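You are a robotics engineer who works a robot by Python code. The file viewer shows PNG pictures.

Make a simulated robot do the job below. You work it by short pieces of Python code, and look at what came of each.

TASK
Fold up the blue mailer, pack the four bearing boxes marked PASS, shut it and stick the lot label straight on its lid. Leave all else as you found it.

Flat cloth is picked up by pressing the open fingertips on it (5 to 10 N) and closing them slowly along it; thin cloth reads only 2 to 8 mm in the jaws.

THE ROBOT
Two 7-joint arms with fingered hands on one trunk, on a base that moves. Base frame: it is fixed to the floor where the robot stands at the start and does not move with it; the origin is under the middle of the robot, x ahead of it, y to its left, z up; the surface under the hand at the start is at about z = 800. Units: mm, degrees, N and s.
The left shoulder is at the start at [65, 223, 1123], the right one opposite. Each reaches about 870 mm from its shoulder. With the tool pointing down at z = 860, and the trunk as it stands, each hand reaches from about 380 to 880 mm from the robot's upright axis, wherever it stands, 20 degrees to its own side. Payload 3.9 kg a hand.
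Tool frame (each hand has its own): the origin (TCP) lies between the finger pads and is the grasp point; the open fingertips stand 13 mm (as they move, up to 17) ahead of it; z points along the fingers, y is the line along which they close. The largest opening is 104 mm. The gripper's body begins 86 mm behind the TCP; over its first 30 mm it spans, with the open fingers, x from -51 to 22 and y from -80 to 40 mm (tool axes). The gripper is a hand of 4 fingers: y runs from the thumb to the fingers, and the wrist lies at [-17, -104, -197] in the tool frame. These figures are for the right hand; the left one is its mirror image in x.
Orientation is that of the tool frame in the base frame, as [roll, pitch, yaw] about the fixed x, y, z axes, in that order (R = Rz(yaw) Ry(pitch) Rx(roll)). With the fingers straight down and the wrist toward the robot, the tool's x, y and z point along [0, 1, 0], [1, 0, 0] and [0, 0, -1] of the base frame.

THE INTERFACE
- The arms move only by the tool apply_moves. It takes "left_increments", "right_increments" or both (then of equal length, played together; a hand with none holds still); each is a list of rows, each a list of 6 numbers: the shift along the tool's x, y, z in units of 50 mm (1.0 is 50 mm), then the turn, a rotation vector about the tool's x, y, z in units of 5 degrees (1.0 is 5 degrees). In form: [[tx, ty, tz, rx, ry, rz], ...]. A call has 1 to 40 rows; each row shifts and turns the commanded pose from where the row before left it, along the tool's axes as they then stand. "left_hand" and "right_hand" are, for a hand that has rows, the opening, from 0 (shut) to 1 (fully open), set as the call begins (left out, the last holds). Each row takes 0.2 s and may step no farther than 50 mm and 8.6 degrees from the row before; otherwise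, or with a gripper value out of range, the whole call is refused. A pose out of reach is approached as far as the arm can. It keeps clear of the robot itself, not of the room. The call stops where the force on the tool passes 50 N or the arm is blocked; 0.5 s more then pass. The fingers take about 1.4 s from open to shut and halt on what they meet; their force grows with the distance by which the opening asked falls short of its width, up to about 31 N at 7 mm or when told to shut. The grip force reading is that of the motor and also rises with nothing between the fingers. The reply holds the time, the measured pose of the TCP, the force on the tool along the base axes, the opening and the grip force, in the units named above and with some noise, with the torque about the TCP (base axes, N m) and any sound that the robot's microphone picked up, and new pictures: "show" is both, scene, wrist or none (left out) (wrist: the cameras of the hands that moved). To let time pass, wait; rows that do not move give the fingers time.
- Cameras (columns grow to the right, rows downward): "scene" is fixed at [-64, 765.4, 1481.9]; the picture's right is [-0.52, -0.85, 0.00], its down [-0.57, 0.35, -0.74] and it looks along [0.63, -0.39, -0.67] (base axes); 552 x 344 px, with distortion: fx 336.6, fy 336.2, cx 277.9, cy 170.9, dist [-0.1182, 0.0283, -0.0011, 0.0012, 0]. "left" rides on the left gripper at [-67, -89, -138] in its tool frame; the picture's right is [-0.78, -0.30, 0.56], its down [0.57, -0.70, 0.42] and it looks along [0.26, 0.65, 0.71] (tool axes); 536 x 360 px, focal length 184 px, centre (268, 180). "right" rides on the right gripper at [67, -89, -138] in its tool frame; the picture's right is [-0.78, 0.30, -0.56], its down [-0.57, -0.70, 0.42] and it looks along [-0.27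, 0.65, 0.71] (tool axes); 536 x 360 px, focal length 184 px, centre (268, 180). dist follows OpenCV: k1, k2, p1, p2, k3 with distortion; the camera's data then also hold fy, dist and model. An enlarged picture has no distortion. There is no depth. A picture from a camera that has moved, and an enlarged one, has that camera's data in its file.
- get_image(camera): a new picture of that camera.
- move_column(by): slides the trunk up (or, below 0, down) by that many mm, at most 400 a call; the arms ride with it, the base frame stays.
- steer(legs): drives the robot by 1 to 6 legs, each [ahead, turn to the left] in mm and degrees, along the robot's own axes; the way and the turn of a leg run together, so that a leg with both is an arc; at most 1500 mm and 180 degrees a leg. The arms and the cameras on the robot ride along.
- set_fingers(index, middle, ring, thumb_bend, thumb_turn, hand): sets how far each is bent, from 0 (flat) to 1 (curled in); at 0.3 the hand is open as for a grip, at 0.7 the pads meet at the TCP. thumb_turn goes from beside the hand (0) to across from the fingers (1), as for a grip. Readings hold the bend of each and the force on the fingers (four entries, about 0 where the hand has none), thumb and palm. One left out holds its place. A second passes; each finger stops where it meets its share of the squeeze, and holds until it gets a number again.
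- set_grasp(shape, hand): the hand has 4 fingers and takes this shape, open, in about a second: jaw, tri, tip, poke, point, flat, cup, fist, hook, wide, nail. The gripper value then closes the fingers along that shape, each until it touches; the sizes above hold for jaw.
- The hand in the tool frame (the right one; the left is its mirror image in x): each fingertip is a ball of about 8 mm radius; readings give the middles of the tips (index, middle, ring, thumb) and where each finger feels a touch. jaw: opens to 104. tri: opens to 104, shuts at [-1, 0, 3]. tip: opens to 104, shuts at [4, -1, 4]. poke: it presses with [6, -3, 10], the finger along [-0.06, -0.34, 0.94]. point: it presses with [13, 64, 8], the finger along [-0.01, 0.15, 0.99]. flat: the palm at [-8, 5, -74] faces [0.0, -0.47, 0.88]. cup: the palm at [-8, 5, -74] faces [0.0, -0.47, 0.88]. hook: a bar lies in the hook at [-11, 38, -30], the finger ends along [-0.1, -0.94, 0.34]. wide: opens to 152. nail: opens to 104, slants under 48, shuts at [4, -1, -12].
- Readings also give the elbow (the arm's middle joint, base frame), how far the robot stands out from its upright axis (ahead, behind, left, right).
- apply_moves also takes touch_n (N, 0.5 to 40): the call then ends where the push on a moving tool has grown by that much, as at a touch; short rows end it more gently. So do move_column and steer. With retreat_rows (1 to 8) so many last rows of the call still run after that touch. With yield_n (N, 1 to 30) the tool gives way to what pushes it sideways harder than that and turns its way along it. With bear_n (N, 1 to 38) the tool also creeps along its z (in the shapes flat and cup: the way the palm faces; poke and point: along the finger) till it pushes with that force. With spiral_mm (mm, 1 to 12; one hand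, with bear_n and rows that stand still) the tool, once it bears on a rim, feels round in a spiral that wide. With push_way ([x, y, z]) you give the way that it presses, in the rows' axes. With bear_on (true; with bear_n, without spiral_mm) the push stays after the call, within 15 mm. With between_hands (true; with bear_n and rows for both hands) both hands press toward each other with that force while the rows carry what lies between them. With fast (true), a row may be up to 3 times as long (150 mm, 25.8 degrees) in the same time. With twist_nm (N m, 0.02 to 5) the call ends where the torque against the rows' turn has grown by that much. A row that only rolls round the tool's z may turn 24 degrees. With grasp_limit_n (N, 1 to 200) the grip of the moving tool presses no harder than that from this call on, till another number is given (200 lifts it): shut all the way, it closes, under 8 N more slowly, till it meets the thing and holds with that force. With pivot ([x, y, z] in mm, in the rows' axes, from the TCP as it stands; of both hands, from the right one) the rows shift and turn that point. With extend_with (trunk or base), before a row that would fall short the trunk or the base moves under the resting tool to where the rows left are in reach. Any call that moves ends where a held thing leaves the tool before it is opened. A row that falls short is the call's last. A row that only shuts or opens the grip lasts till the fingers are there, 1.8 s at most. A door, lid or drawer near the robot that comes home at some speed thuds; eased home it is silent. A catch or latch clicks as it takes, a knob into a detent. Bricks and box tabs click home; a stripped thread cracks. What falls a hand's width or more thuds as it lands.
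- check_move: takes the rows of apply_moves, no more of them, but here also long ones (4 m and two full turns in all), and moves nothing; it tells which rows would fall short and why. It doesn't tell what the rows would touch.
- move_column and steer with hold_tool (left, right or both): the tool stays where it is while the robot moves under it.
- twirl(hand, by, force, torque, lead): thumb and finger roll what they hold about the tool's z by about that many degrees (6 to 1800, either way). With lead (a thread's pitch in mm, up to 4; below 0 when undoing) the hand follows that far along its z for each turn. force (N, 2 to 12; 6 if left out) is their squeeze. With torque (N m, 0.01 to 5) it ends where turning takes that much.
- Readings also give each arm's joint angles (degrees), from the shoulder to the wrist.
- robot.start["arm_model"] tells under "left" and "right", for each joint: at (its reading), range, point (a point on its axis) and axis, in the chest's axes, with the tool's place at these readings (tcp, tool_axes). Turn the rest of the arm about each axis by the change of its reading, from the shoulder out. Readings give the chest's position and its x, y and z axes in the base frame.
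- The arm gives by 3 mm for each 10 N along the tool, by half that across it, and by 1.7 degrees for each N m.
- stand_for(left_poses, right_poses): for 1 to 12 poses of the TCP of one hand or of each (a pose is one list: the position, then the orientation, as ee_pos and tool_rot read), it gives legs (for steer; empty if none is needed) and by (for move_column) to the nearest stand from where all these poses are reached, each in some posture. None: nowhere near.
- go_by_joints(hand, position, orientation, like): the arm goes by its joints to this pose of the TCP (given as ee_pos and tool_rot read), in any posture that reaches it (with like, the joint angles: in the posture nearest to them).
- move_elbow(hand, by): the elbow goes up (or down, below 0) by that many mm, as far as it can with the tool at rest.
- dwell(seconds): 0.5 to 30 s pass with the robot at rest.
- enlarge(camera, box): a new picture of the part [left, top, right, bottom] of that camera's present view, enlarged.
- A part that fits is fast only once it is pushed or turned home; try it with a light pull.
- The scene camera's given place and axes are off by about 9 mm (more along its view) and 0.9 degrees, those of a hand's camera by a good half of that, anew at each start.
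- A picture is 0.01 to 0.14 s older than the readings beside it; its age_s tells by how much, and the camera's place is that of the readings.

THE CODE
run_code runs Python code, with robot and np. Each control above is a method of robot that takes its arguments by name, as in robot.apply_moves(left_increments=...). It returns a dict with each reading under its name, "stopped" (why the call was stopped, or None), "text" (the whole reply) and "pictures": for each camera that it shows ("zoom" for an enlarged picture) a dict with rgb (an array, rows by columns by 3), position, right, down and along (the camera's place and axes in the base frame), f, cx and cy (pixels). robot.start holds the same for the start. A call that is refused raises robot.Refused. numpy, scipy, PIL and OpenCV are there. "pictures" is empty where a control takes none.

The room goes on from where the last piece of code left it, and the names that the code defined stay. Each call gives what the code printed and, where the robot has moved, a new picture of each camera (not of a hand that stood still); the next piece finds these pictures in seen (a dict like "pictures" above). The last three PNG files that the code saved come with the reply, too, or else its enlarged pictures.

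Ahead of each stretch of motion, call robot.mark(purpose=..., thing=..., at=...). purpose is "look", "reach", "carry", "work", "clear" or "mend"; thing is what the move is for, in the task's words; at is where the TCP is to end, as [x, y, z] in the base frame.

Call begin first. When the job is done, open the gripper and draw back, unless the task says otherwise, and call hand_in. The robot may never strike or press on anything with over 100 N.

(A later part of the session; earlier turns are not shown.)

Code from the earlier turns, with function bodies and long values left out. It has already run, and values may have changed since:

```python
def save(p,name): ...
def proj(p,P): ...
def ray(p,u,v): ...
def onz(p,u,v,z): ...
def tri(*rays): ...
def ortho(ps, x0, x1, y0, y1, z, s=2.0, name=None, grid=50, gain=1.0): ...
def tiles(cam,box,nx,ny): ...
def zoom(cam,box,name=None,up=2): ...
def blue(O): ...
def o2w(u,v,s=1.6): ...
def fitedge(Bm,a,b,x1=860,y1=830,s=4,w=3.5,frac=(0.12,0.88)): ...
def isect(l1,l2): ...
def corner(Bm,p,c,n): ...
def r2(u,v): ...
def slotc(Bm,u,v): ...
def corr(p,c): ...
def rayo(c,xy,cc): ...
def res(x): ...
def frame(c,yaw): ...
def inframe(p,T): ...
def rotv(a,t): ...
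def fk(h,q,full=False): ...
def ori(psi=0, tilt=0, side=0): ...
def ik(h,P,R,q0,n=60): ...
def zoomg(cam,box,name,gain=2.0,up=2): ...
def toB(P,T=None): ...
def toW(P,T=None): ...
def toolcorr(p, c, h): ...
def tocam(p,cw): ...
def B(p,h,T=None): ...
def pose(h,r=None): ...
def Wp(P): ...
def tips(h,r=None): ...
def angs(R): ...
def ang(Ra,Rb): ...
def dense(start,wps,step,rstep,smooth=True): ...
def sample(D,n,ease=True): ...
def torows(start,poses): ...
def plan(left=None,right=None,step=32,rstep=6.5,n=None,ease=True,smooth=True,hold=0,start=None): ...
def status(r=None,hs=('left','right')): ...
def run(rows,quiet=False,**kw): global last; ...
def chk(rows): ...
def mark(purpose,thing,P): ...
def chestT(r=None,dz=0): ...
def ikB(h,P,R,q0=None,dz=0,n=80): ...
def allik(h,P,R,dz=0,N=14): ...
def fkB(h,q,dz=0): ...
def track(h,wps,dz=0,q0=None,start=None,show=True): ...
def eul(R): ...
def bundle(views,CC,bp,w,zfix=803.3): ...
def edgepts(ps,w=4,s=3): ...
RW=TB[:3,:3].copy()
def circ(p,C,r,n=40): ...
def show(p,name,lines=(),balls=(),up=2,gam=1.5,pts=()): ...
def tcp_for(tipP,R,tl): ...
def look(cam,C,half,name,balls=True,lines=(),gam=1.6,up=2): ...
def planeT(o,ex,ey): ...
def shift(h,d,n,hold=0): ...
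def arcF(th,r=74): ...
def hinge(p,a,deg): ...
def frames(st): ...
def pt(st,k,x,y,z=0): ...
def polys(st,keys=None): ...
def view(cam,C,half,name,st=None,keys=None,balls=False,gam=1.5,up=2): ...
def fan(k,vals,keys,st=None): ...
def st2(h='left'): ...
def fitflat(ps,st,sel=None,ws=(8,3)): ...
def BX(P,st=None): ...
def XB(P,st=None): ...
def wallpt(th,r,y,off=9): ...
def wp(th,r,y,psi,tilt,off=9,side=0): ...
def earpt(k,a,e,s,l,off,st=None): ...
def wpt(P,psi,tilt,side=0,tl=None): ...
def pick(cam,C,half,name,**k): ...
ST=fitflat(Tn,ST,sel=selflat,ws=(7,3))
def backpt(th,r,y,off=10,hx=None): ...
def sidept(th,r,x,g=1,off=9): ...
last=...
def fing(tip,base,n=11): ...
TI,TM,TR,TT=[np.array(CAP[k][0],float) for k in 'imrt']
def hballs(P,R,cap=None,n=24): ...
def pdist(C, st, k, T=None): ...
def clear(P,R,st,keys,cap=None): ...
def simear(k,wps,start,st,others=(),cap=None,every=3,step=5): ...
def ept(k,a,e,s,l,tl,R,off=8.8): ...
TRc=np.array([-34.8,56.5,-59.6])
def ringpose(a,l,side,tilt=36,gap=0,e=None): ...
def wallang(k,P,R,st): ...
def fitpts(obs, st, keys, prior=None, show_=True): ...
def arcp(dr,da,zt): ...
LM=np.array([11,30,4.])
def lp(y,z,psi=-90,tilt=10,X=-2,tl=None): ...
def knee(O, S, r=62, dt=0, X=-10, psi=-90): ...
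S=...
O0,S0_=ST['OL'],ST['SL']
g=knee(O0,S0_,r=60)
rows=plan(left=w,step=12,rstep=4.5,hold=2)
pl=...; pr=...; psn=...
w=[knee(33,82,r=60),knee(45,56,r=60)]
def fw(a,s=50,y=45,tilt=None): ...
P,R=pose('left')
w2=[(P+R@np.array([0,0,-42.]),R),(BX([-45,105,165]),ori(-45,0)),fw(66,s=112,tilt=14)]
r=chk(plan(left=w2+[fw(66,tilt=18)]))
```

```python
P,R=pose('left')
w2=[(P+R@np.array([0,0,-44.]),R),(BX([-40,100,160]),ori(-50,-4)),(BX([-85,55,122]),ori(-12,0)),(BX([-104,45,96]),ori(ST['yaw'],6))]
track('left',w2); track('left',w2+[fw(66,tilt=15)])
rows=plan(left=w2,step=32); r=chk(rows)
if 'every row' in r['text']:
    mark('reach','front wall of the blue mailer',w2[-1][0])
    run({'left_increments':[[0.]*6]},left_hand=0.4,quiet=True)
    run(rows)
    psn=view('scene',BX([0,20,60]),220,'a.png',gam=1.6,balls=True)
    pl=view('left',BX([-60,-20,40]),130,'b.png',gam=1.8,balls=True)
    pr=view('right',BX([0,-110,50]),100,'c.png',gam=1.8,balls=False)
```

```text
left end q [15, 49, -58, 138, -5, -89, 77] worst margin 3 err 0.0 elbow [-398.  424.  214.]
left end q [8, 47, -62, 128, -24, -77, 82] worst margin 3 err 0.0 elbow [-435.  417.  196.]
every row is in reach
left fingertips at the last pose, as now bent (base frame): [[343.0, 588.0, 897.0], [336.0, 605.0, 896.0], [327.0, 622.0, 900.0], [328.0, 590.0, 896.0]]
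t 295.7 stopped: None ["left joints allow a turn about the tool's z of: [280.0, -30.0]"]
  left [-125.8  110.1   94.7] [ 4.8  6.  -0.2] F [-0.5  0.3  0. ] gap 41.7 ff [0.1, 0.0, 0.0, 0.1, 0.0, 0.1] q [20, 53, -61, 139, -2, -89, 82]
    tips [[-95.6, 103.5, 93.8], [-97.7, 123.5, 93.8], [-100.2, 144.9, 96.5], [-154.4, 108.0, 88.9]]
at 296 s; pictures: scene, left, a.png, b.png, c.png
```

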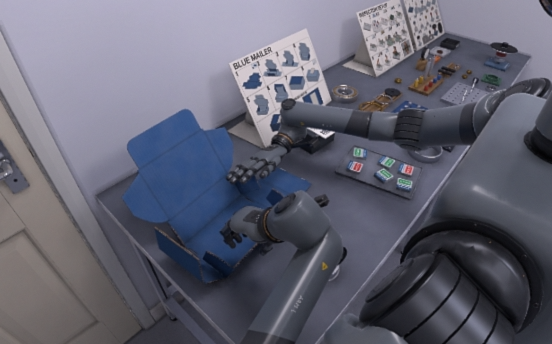

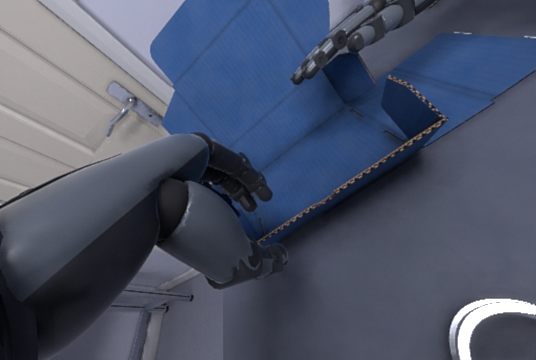

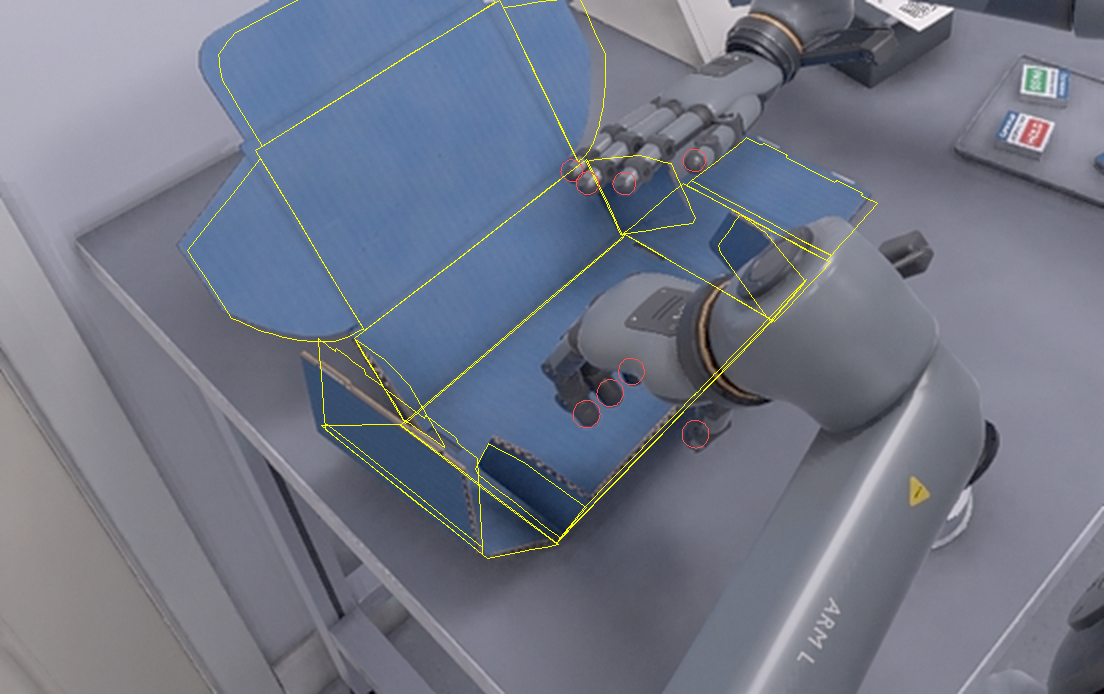

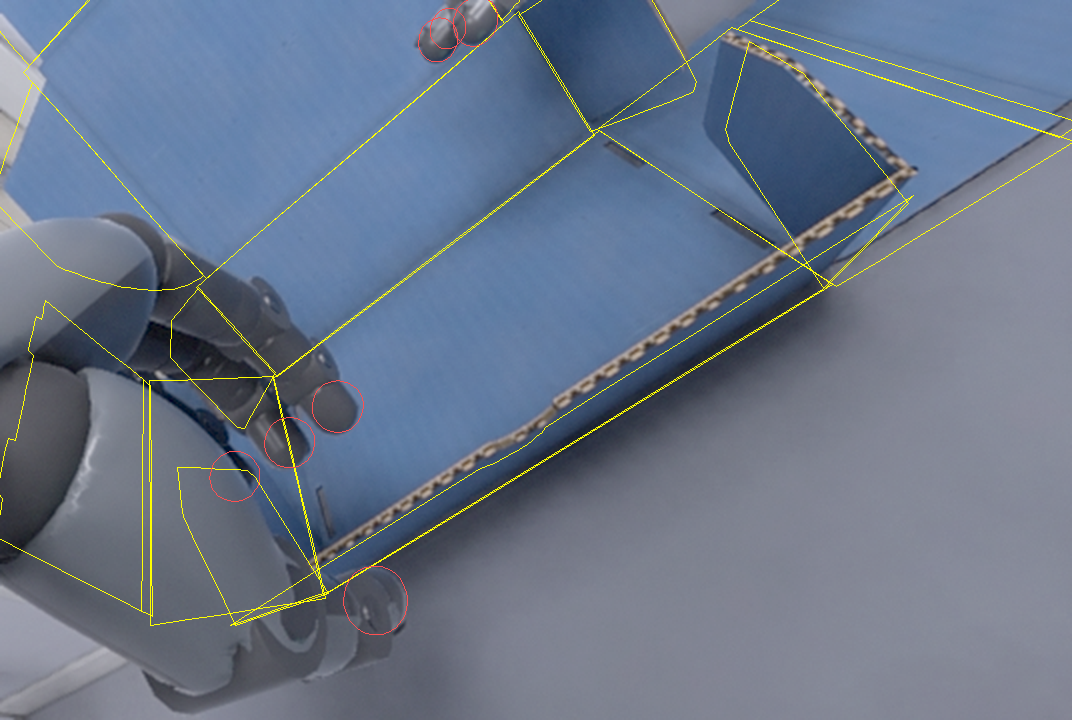

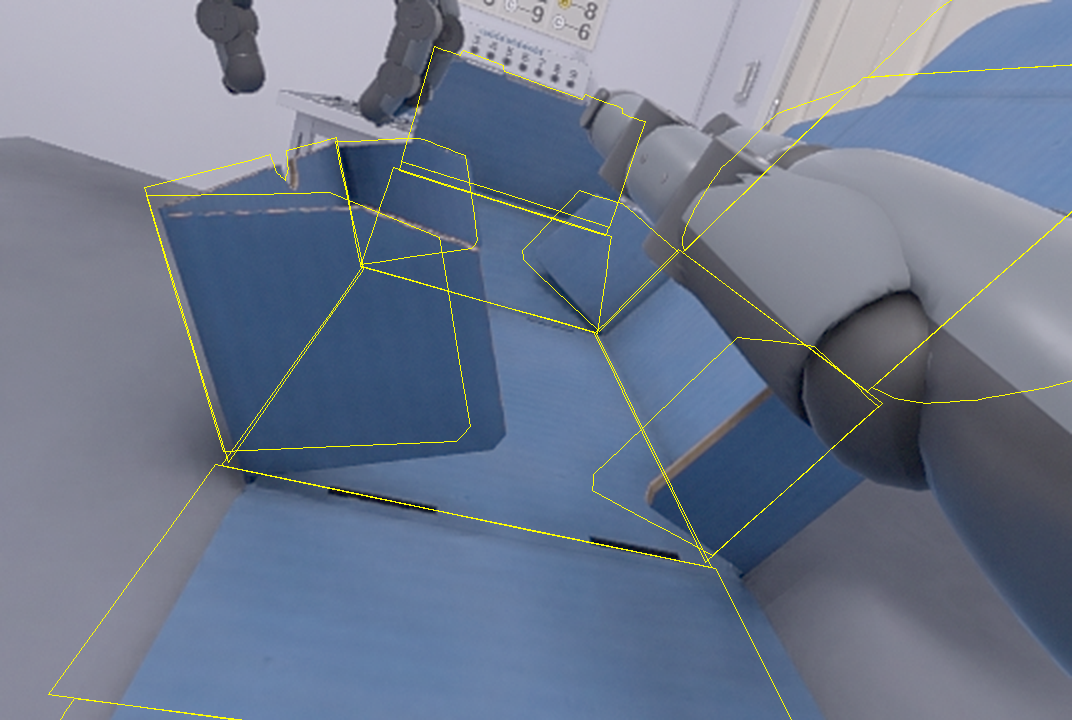

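```python
ol=[(pl,(915,170),'F',(-147,-112)),(pl,(726,35),'eFR',(-129.5,-181.2)),(pl,(605,144),'base',(52,-106.4,0)),(pl,(645,162),'base',(25,-110.8,0)),(pl,(711,213),'base',(-25,-106.4,0)),(pl,(317,489),'base',(-25,110.8,0)),(pl,(556,402),'F',(-147,-11))]
orr=[(pr,(329,489),'base',(-52,-106.4,0)),(pr,(437,514),'base',(-25,-110.8,0)),(pr,(591,539),'base',(25,-106.4,0)),(pr,(679,559),'base',(52,-110.8,0)),(pr,(160,207),'F',(-147,-112)),(pr,(478,247),'eFR',(-129.5,-181.2)),(pr,(505,432),'eFR',(-80,-181.2)),(pr,(648,488),'eBR',(80,-181.2)),(pr,(745,578),'eBR',(76,-112)),(pr,(338,143),'F',(-147,112))]
SL_=fitpts(ol,ST,['x','y','yaw','F','eFR']); SR=fitpts(orr,ST,['x','y','yaw','F','eFR','Bk','eBR'],prior={'Bk':0.1})
SS=fitpts([(psn,(178,246),'DL',(258,169)),(psn,(246,143),'Lid',(287.5,103.5)),(psn,(589,497),'F',(-147,112)),(psn,(871,196),'IR',(-67.5,-268)),(psn,(560,541),'OL',(-74.5,115)),(psn,(303,353),'IL',(67.5,268)),(psn,(463,473),'IL',(-67.5,268)),(psn,(483,555),'OL',(-74.5,189.5))],ST,['x','y','yaw','Bk','OL','SL'],prior={'OL':.1})
```

```text
{'x': -11.4, 'y': 68.5, 'yaw': 5.4, 'F': 64.9, 'eFR': 84.3} res [0.3 0.3 0.6 1.  0.4 0.8 0.4]
{'x': -11.9, 'y': 66.4, 'yaw': 5.7, 'F': 65.3, 'eFR': 84.1, 'Bk': 60.1, 'eBR': 68.3} res [1.6 2.1 0.6 1.7 0.4 0.3 0.4 0.  1.1 0.7]
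{'x': -13.5, 'y': 69.4, 'yaw': 5.5, 'Bk': 60.6, 'OL': 41.7, 'SL': 52.0} res [1.2 2.3 0.5 0.3 2.7 0.9 1.1 3.7]
at 296 s; pictures: none, as the robot has not moved
```

```python
ST.update(x=-12.3,y=68,yaw=5.5,F=65,Bk=60,eFR=84,eBR=68,OL=45,SL=48,Lid=1)
g=fw(65,s=49,tilt=17)
rows=plan(left=[g],step=20,rstep=5); r=chk(rows)
if 'every row' in r['text']:
    mark('reach','front wall of the blue mailer',g[0])
    run(rows,left_hand=0.3)
    run({'left_increments':[[0.]*6]*5},left_hand=0.0); print(last['left_grip_force'])
    w=[fw(77,s=49,tilt=9),fw(90.5,s=49,tilt=0)]
    mark('work','front wall of the blue mailer',w[-1][0])
    rows=plan(left=w,n=5,ease=False,hold=2,start={'left':g}); rows['left_increments']=[[0.]*6]*2+rows['left_increments']
    run(rows,bear_n=8,bear_on=True); st2('left')
    ST['F']=89
    pl=view('left',BX([-40,-60,40]),120,'b.png',gam=1.8,balls=True)
    pr=view('right',BX([0,-110,50]),100,'c.png',gam=1.8,balls=False)
```

```text
every row is in reach
left fingertips at the last pose, as now bent (base frame): [[381.0, 595.0, 853.0], [374.0, 613.0, 854.0], [364.0, 632.0, 856.0], [327.0, 581.0, 838.0]]
t 296.9 stopped: None ["left joints allow a turn about the tool's z of: [110.0, -80.0]"]
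  left [-111.3  101.9   45.8] [ 5.2 16.8  0.2] F [-1.  -0.2 -1.1] gap 28.3 ff [0.0, 0.1, 0.0, 0.0, 0.0, 0.0] q [17, 50, -70, 128, -23, -80, 90]
    tips [[-87.2, 95.5, 49.1], [-88.9, 114.7, 48.5], [-91.1, 135.0, 51.3], [-133.0, 100.0, 35.2]]
t 298.9 stopped: None ["left joints allow a turn about the tool's z of: [110.0, -80.0]"]
  left [-111.2  102.2   45.9] [ 5.1 16.8  0.5] F [-0.1  0.1  0.1] gap 0.1 ff [15.9, 8.5, 6.0, 0.1, 29.7, 0.1] q [17, 50, -70, 128, -23, -80, 90]
    tips [[-103.9, 96.5, 44.1], [-104.9, 114.0, 45.3], [-106.8, 133.0, 47.0], [-118.1, 102.9, 42.1]]
31.1
t 301.0 stopped: None ["left joints allow a turn about the tool's z of: [260.0, -40.0]"]
  left [-89.9 105.1  48.3] [ 5.4 -0.2  0. ] F [-2.2 -0.5  7.3] gap 0.1 ff [15.4, 7.6, 7.3, 0.0, 31.9, 0.1] q [23, 48, -60, 127, 6, -84, 79]
    tips [[-83.4, 99.3, 44.6], [-85.5, 117.3, 45.1], [-86.9, 135.6, 48.0], [-97.6, 105.7, 46.7]]
  touch [[-88.5, 98.6, 45.2], [-89.9, 116.3, 46.0], [-91.2, 135.1, 47.7], [-91.2, 106.2, 46.8]] meanF [-2.43  0.33  8.47] tipsT [[-6.4, 6.0, 3.6], [11.7, 5.6, 3.1], [30.0, 5.9, 0.2], [1.3, -7.6, 1.6]] [0.71, 0.71, 0.7, 0.7, 1.0]
at 301 s; pictures: scene, left, b.png, c.png
```

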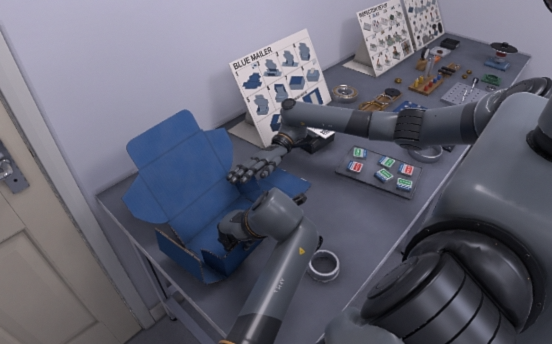

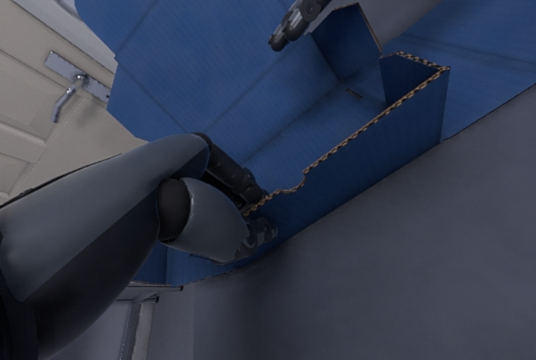

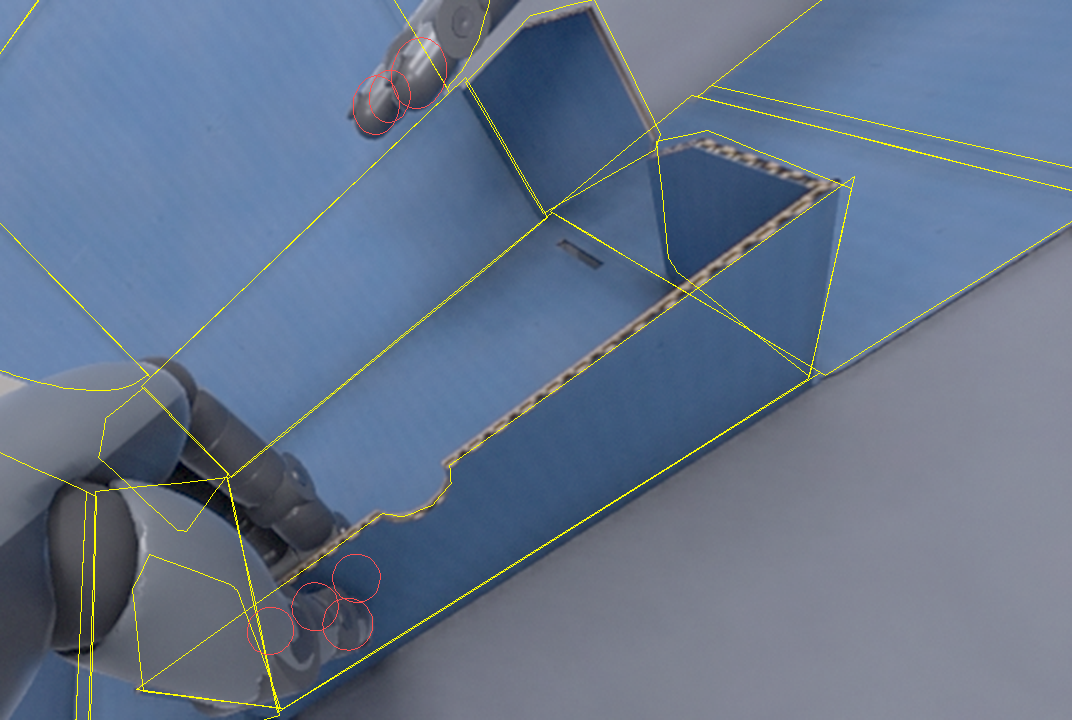

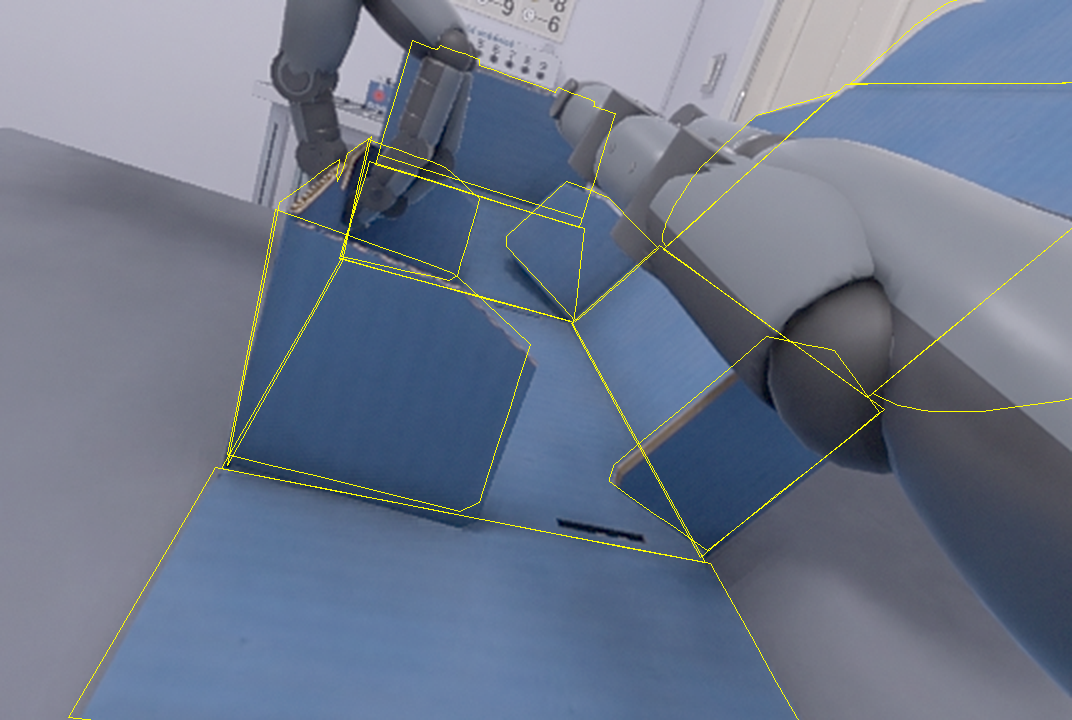

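```python
ST.update(x=-11.9,y=67.3,F=92)
def rp2(a,l,gap,zt=None,side=None,dy=9):
    c=earpt('eBR',a,ST['eBR'],72-l*3/45+9+gap,l,0)+BX([0,dy,0])-BX([0,0,0])
    if side is None: side=min(np.arange(-5,30,0.1),key=lambda s:abs((c+ori(90+ST['yaw'],36,s)@(TT-TRc))[2]-zt))
    R_=ori(90+ST['yaw'],36,side); return (tcp_for(c,R_,TRc),R_)
w=[rp2(60,36,4,side=21),rp2(60,36,-4.5,side=20),rp2(69,36,-5.5,side=18),rp2(78,36,-5.5,side=15.5),rp2(87,36,-5.5,zt=83)]
for P_,R_ in w: print(angs(R_),np.round(XB(P_+R_@TRc),1),np.round(XB(P_+R_@TT),1),np.round(XB(P_+R_@np.array([-11,47,-68.])),1))
rows=plan(right=w,step=8,rstep=3,hold=3); r=chk(rows); n=len(rows['right_increments']); print(n)
if 'every row' in r['text']:
    mark('work','back wall of the blue mailer',w[-1][0]); run(rows); st2('right'); status(hs=['left']); CR=w[-1]
    ST['Bk']=87
    psn=view('scene',BX([10,-20,80]),200,'a.png',gam=1.6,balls=True)
    pl=view('left',BX([0,-100,50]),100,'b.png',gam=1.8,balls=True)
    pr=view('right',BX([0,-110,45]),80,'c.png',gam=1.8,balls=False)
```

```text
[95.5 36.  21. ] [  85.8 -117.1   87.9] [  11.2 -109.7  104.3] [  64.  -129.7   97.6]
[95.5 36.  20. ] [  81.5 -117.1   80.5] [   6.7 -109.7   95.6] [  59.6 -129.7   89.8]
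[95.5 36.  18. ] [  68.4 -117.1   79.9] [  -7.  -109.7   92.3] [  46.1 -129.7   88.4]
[95.5 36.  15.5] [  55.8 -117.1   78.1] [ -20.  -109.7   87.3] [  33.2 -129.7   85.6]
[95.5 36.  15.1] [  43.7 -117.1   74.4] [ -32.2 -109.7   83. ] [  21.  -129.7   81.7]
every row is in reach
right fingertips at the last pose, as now bent (base frame): [[476.0, 526.0, 885.0], [496.0, 546.0, 879.0], [525.0, 548.0, 871.0], [471.0, 473.0, 887.0]]
13
t 303.7 stopped: None ["right joints allow a turn about the tool's z of: [170.0, -20.0]"]
  right [ -9.6 -62.1   5.9] [95.7 35.9 14.4] F [ 0.8 -0.2  5. ] gap 95.8 ff [0.1, 0.0, 4.6, 0.0, 0.1, 0.1] q [35, 14, -6, 55, 91, -93, -78]
    tips [[-13.4, 1.3, 83.1], [12.5, 14.5, 77.7], [39.8, 8.3, 69.3], [-33.9, -47.3, 85.3]]
  touch [None, None, [44.6, -55.1, 70.2], None] meanF [-0.28 -0.75  4.82] tipsT [[16.8, 95.6, -23.9], [-10.8, 105.1, -18.9], [-38.6, 97.0, -22.9], [41.8, 55.6, -47.7]] [0.0, 0.0, 0.0, 0.33, 0.0]
t 303.7 stopped: None ["right joints allow a turn about the tool's z of: [170.0, -20.0]"]
  left [-89.8 105.1  48.2] [ 5.4 -0.1  0. ] F [-2.5  1.1  8.3] gap 0.1 ff [15.6, 7.4, 7.2, 0.0, 32.6, 0.1] q [23, 48, -60, 127, 6, -84, 79]
    tips [[-82.9, 98.7, 45.0], [-85.4, 117.3, 45.1], [-86.8, 135.5, 48.0], [-97.5, 105.7, 46.6]]
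at 304 s; pictures: scene, right, a.png, b.png, c.png
```

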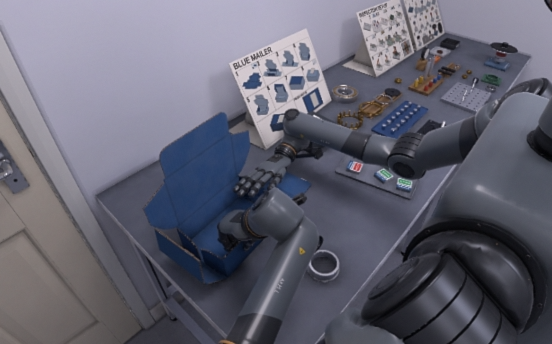

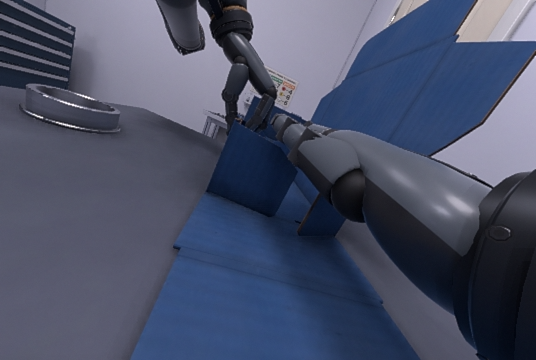

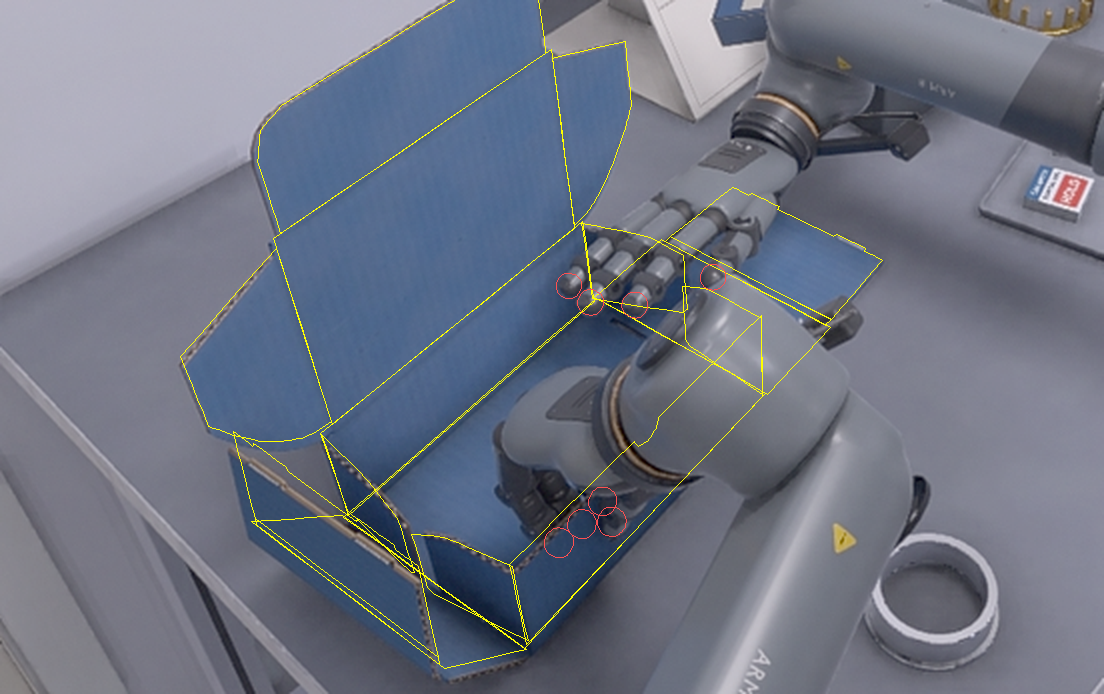

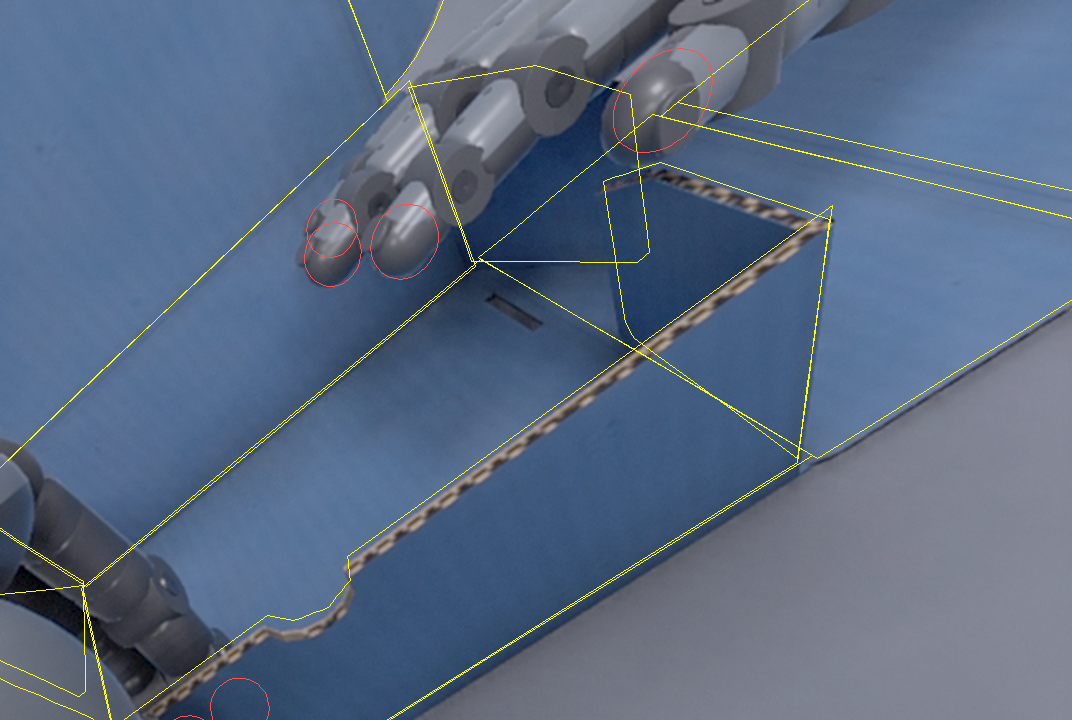

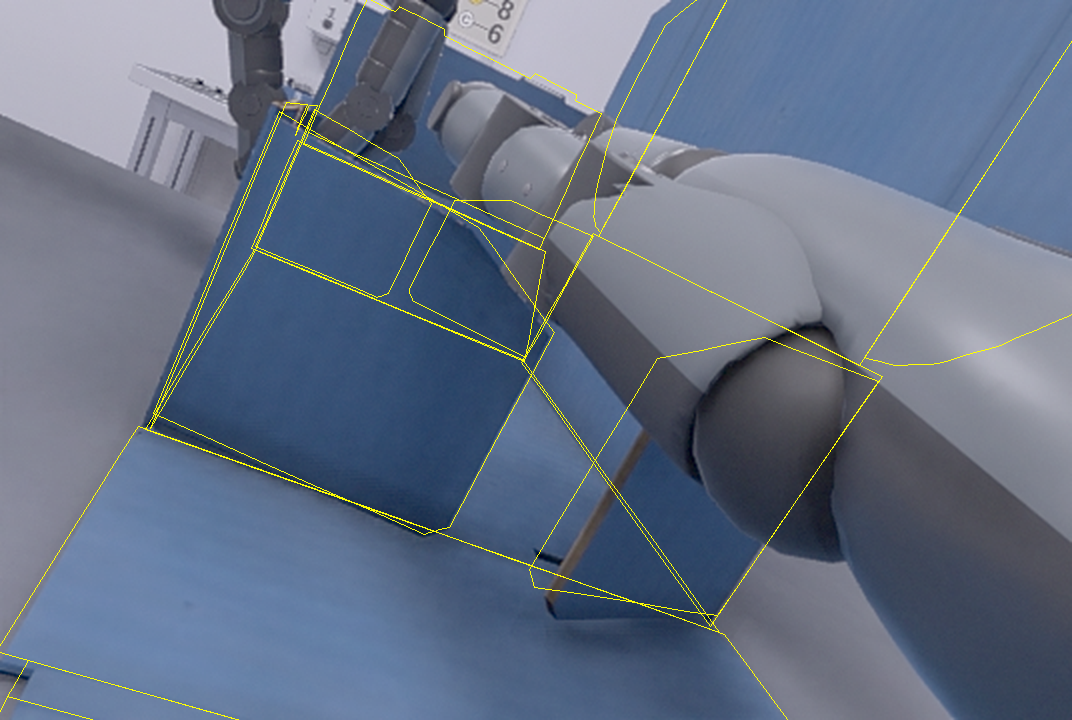

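```python
w=[rp2(88.5,36,-6,zt=78,dy=12),rp2(89,36,-8,zt=70,dy=12)]
for P_,R_ in w: print(angs(R_),np.round(XB(P_+R_@TRc),1),np.round(XB(P_+R_@TT),1))
rows=plan(right=w,n=5,ease=False,hold=3,start={'right':CR})
rows['left_increments']=shift('left',[-1.8,-0.2,0],1,hold=7)['left_increments']
mark('work','front wall of the blue mailer',w[-1][0]); run(rows); st2('right'); CR=w[-1]
ST.update(Bk=88.5,F=89,eBR=68)
psn=view('scene',BX([10,-20,80]),200,'a.png',gam=1.6,balls=True)
pl=view('left',BX([0,-100,50]),100,'b.png',gam=1.8,balls=True)
pr=view('right',BX([0,-110,45]),80,'c.png',gam=1.8,balls=False)
```

```text
[95.5 36.  12.3] [  41.7 -114.1   73.1] [ -34.5 -106.7   78. ]
[95.5 36.   8. ] [  41.1 -114.1   70.8] [ -35.3 -106.7   70. ]
t 305.8 stopped: None ["left joints allow a turn about the tool's z of: [260.0, -40.0]", "right joints allow a turn about the tool's z of: [140.0, -20.0]"]
  left [-90.  105.2  48.1] [ 5.4 -0.   0.1] F [1.1 1.5 5.7] gap 0.1 ff [15.9, 7.8, 8.8, 0.0, 31.5, 0.1] q [23, 48, -60, 127, 6, -84, 79]
    tips [[-83.1, 98.8, 44.9], [-85.6, 117.4, 45.0], [-87.0, 135.6, 47.9], [-97.7, 105.8, 46.5]]
  right [ -3.9 -59.7  -1.4] [95.8 36.4  7.7] F [-1.3 -1.9 11.2] gap 95.8 ff [0.1, 0.0, 3.7, 0.0, 7.0, 0.0] q [33, 14, -6, 57, 91, -91, -84]
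    tips [[-16.6, 2.1, 76.1], [9.7, 15.4, 74.0], [37.8, 9.3, 68.7], [-37.2, -45.2, 73.5]]
  touch [None, None, [43.1, -54.1, 67.4], [-32.7, -53.8, 66.1]] meanF [-1.62 -1.07  9.4 ] tipsT [[16.8, 95.6, -23.9], [-10.8, 105.1, -18.9], [-38.6, 97.0, -22.9], [41.4, 55.9, -45.8]] [0.0, 0.0, 0.0, 0.33, 0.02]
at 306 s; pictures: scene, right, a.png, b.png, c.png
```

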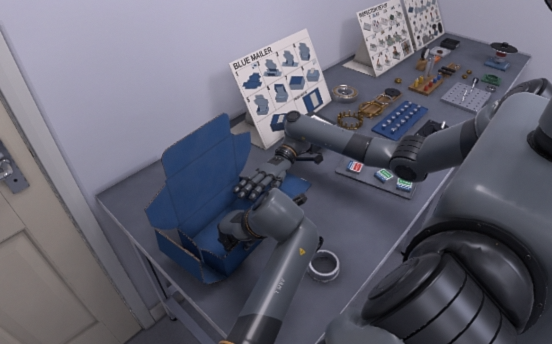

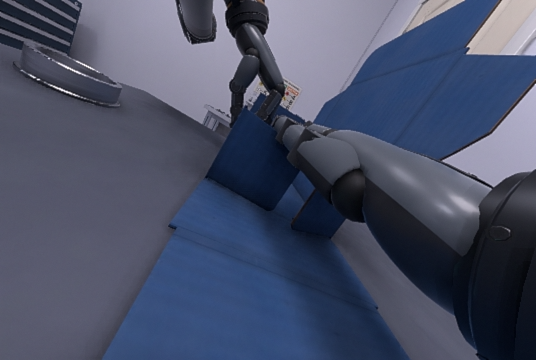

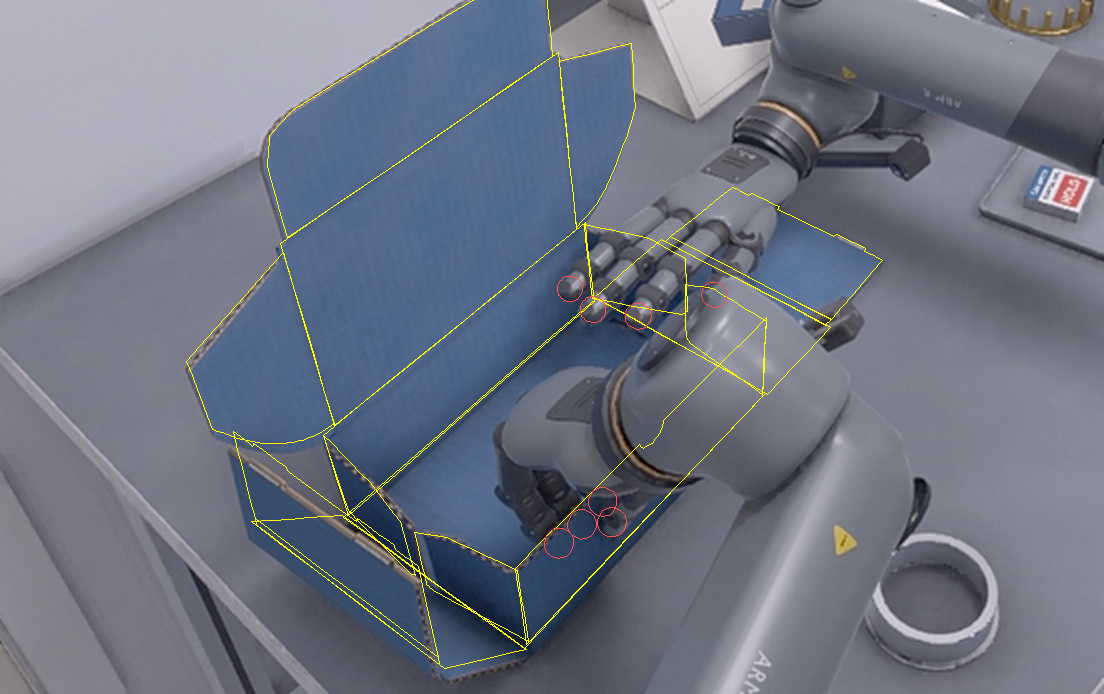

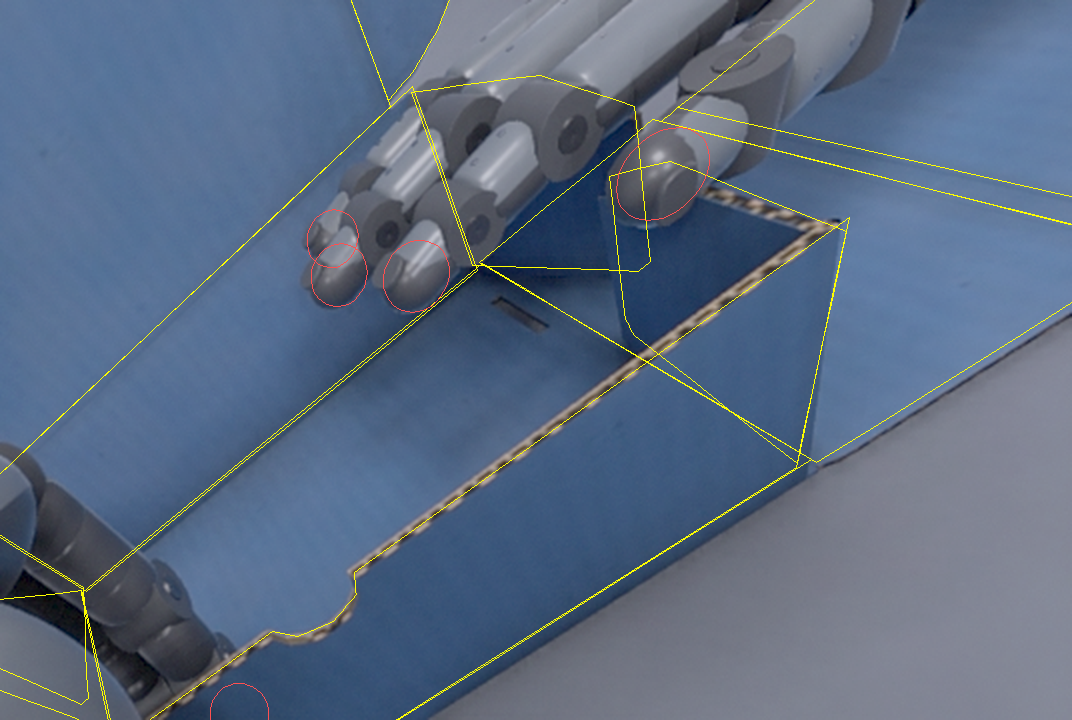

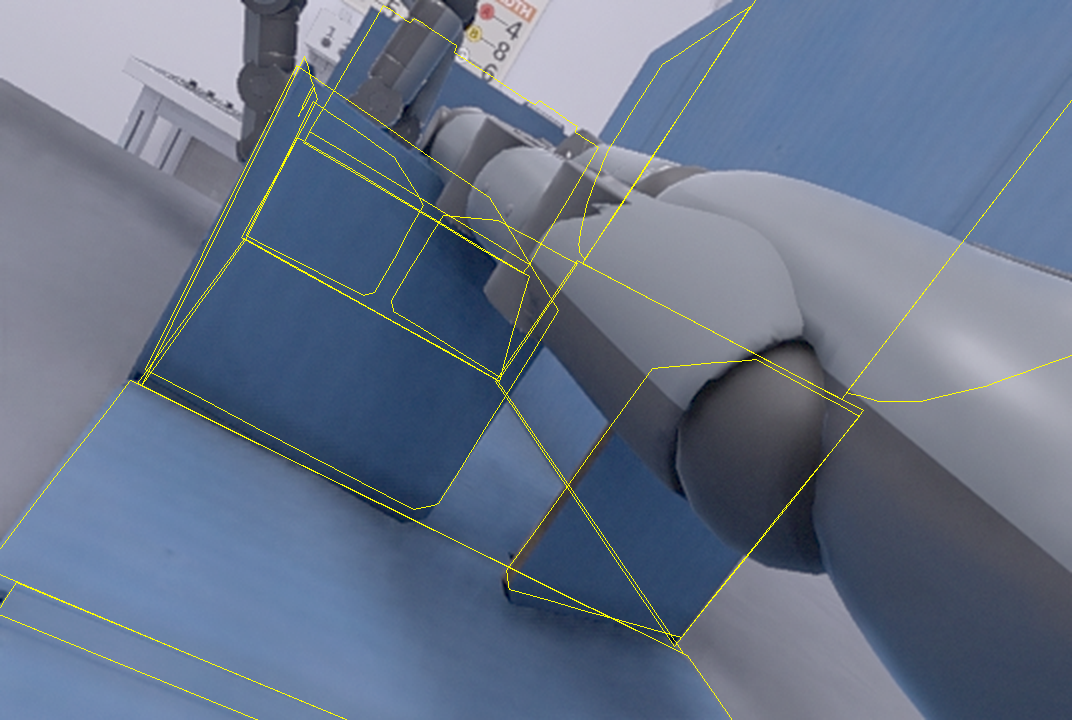

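```python
ST.update(x=-13,OL=43,SL=50)
def lp(y,z,psi=-90,tilt=10,X=-2,tl=None):
    R=ori(psi+ST['yaw'],tilt); return (tcp_for(BX([X,y,z]),R,LM if tl is None else tl),R)
P,R=pose('left')
wa=[(P+[0,0,52],R),(BX([-58,88,158]),ori(-28,2)),lp(150,168,-66,14,X=-6),lp(194,156,-86,25),lp(192,108,-90,27)]
track('left',wa)
rows=plan(left=wa,step=32); r=chk(rows)
if 'every row' in r['text']:
    mark('reach','left wall of the blue mailer',wa[-1][0])
    ST['x']=-11.9; wr=[rp2(89,36,-8.4,zt=71,dy=12)]; ST['x']=-13
    wr=[(wr[0][0]+[-2.4,-0.2,0],wr[0][1])]
    run({'left_increments':[[0.]*6]},left_hand=0.42,quiet=True)
    P,R=pose('left'); wa[0]=(P+[0,0,54],R)
    rows=plan(left=wa,step=32); n=len(rows['left_increments'])
    rows['right_increments']=plan(right=wr,n=2,ease=False,hold=n-2,start={'right':CR})['right_increments']; CR=wr[0]
    run(rows); st2('left')
    ST.update(F=90,Bk=89)
    psn=view('scene',BX([10,60,80]),230,'a.png',gam=1.6,balls=True)
    pl=view('left',BX([-20,110,60]),110,'b.png',gam=1.8,balls=True)
    pr=view('right',BX([0,-110,45]),80,'c.png',gam=1.8,balls=False)
```

```text
left end q [13, 53, -4, 89, 116, -84, -77] worst margin 4 err 0.0 elbow [-399.  451.  245.]
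every row is in reach
left fingertips at the last pose, as now bent (base frame): [[351.0, 775.0, 898.0], [368.0, 783.0, 898.0], [384.0, 792.0, 901.0], [354.0, 790.0, 893.0]]
t 312.4 stopped: None ["left joints allow a turn about the tool's z of: [120.0, -60.0]", "right joints allow a turn about the tool's z of: [140.0, -20.0]"]
  left [-47.6 286.8  94.1] [-84.1  26.8  -0.1] F [-0.6 -0.   0.4] gap 43.6 ff [0.1, 0.1, 0.0, 0.0, 0.0, 0.0] q [17, 64, -17, 88, 128, -76, -83]
    tips [[-53.2, 259.1, 103.4], [-34.4, 261.3, 103.2], [-13.1, 263.6, 107.7], [-50.4, 311.2, 77.5]]
  right [ -7.  -58.1  -0.6] [95.3 36.2  8.4] F [-1.7 -0.6 10.3] gap 95.8 ff [0.0, 0.0, 6.6, 0.1, 4.4, 0.1] q [32, 14, -6, 58, 91, -91, -83]
    tips [[-18.3, 4.2, 76.8], [8.1, 17.3, 74.3], [35.8, 10.4, 68.2], [-39.3, -42.7, 75.0]]
  touch None meanF None tipsT [[-8.4, 28.3, 3.9], [10.5, 28.0, 3.9], [31.9, 29.9, -0.2], [-0.3, -29.4, 3.7]] [0.54, 0.53, 0.53, 0.53, 1.0]
at 312 s; pictures: scene, left, a.png, b.png, c.png
```

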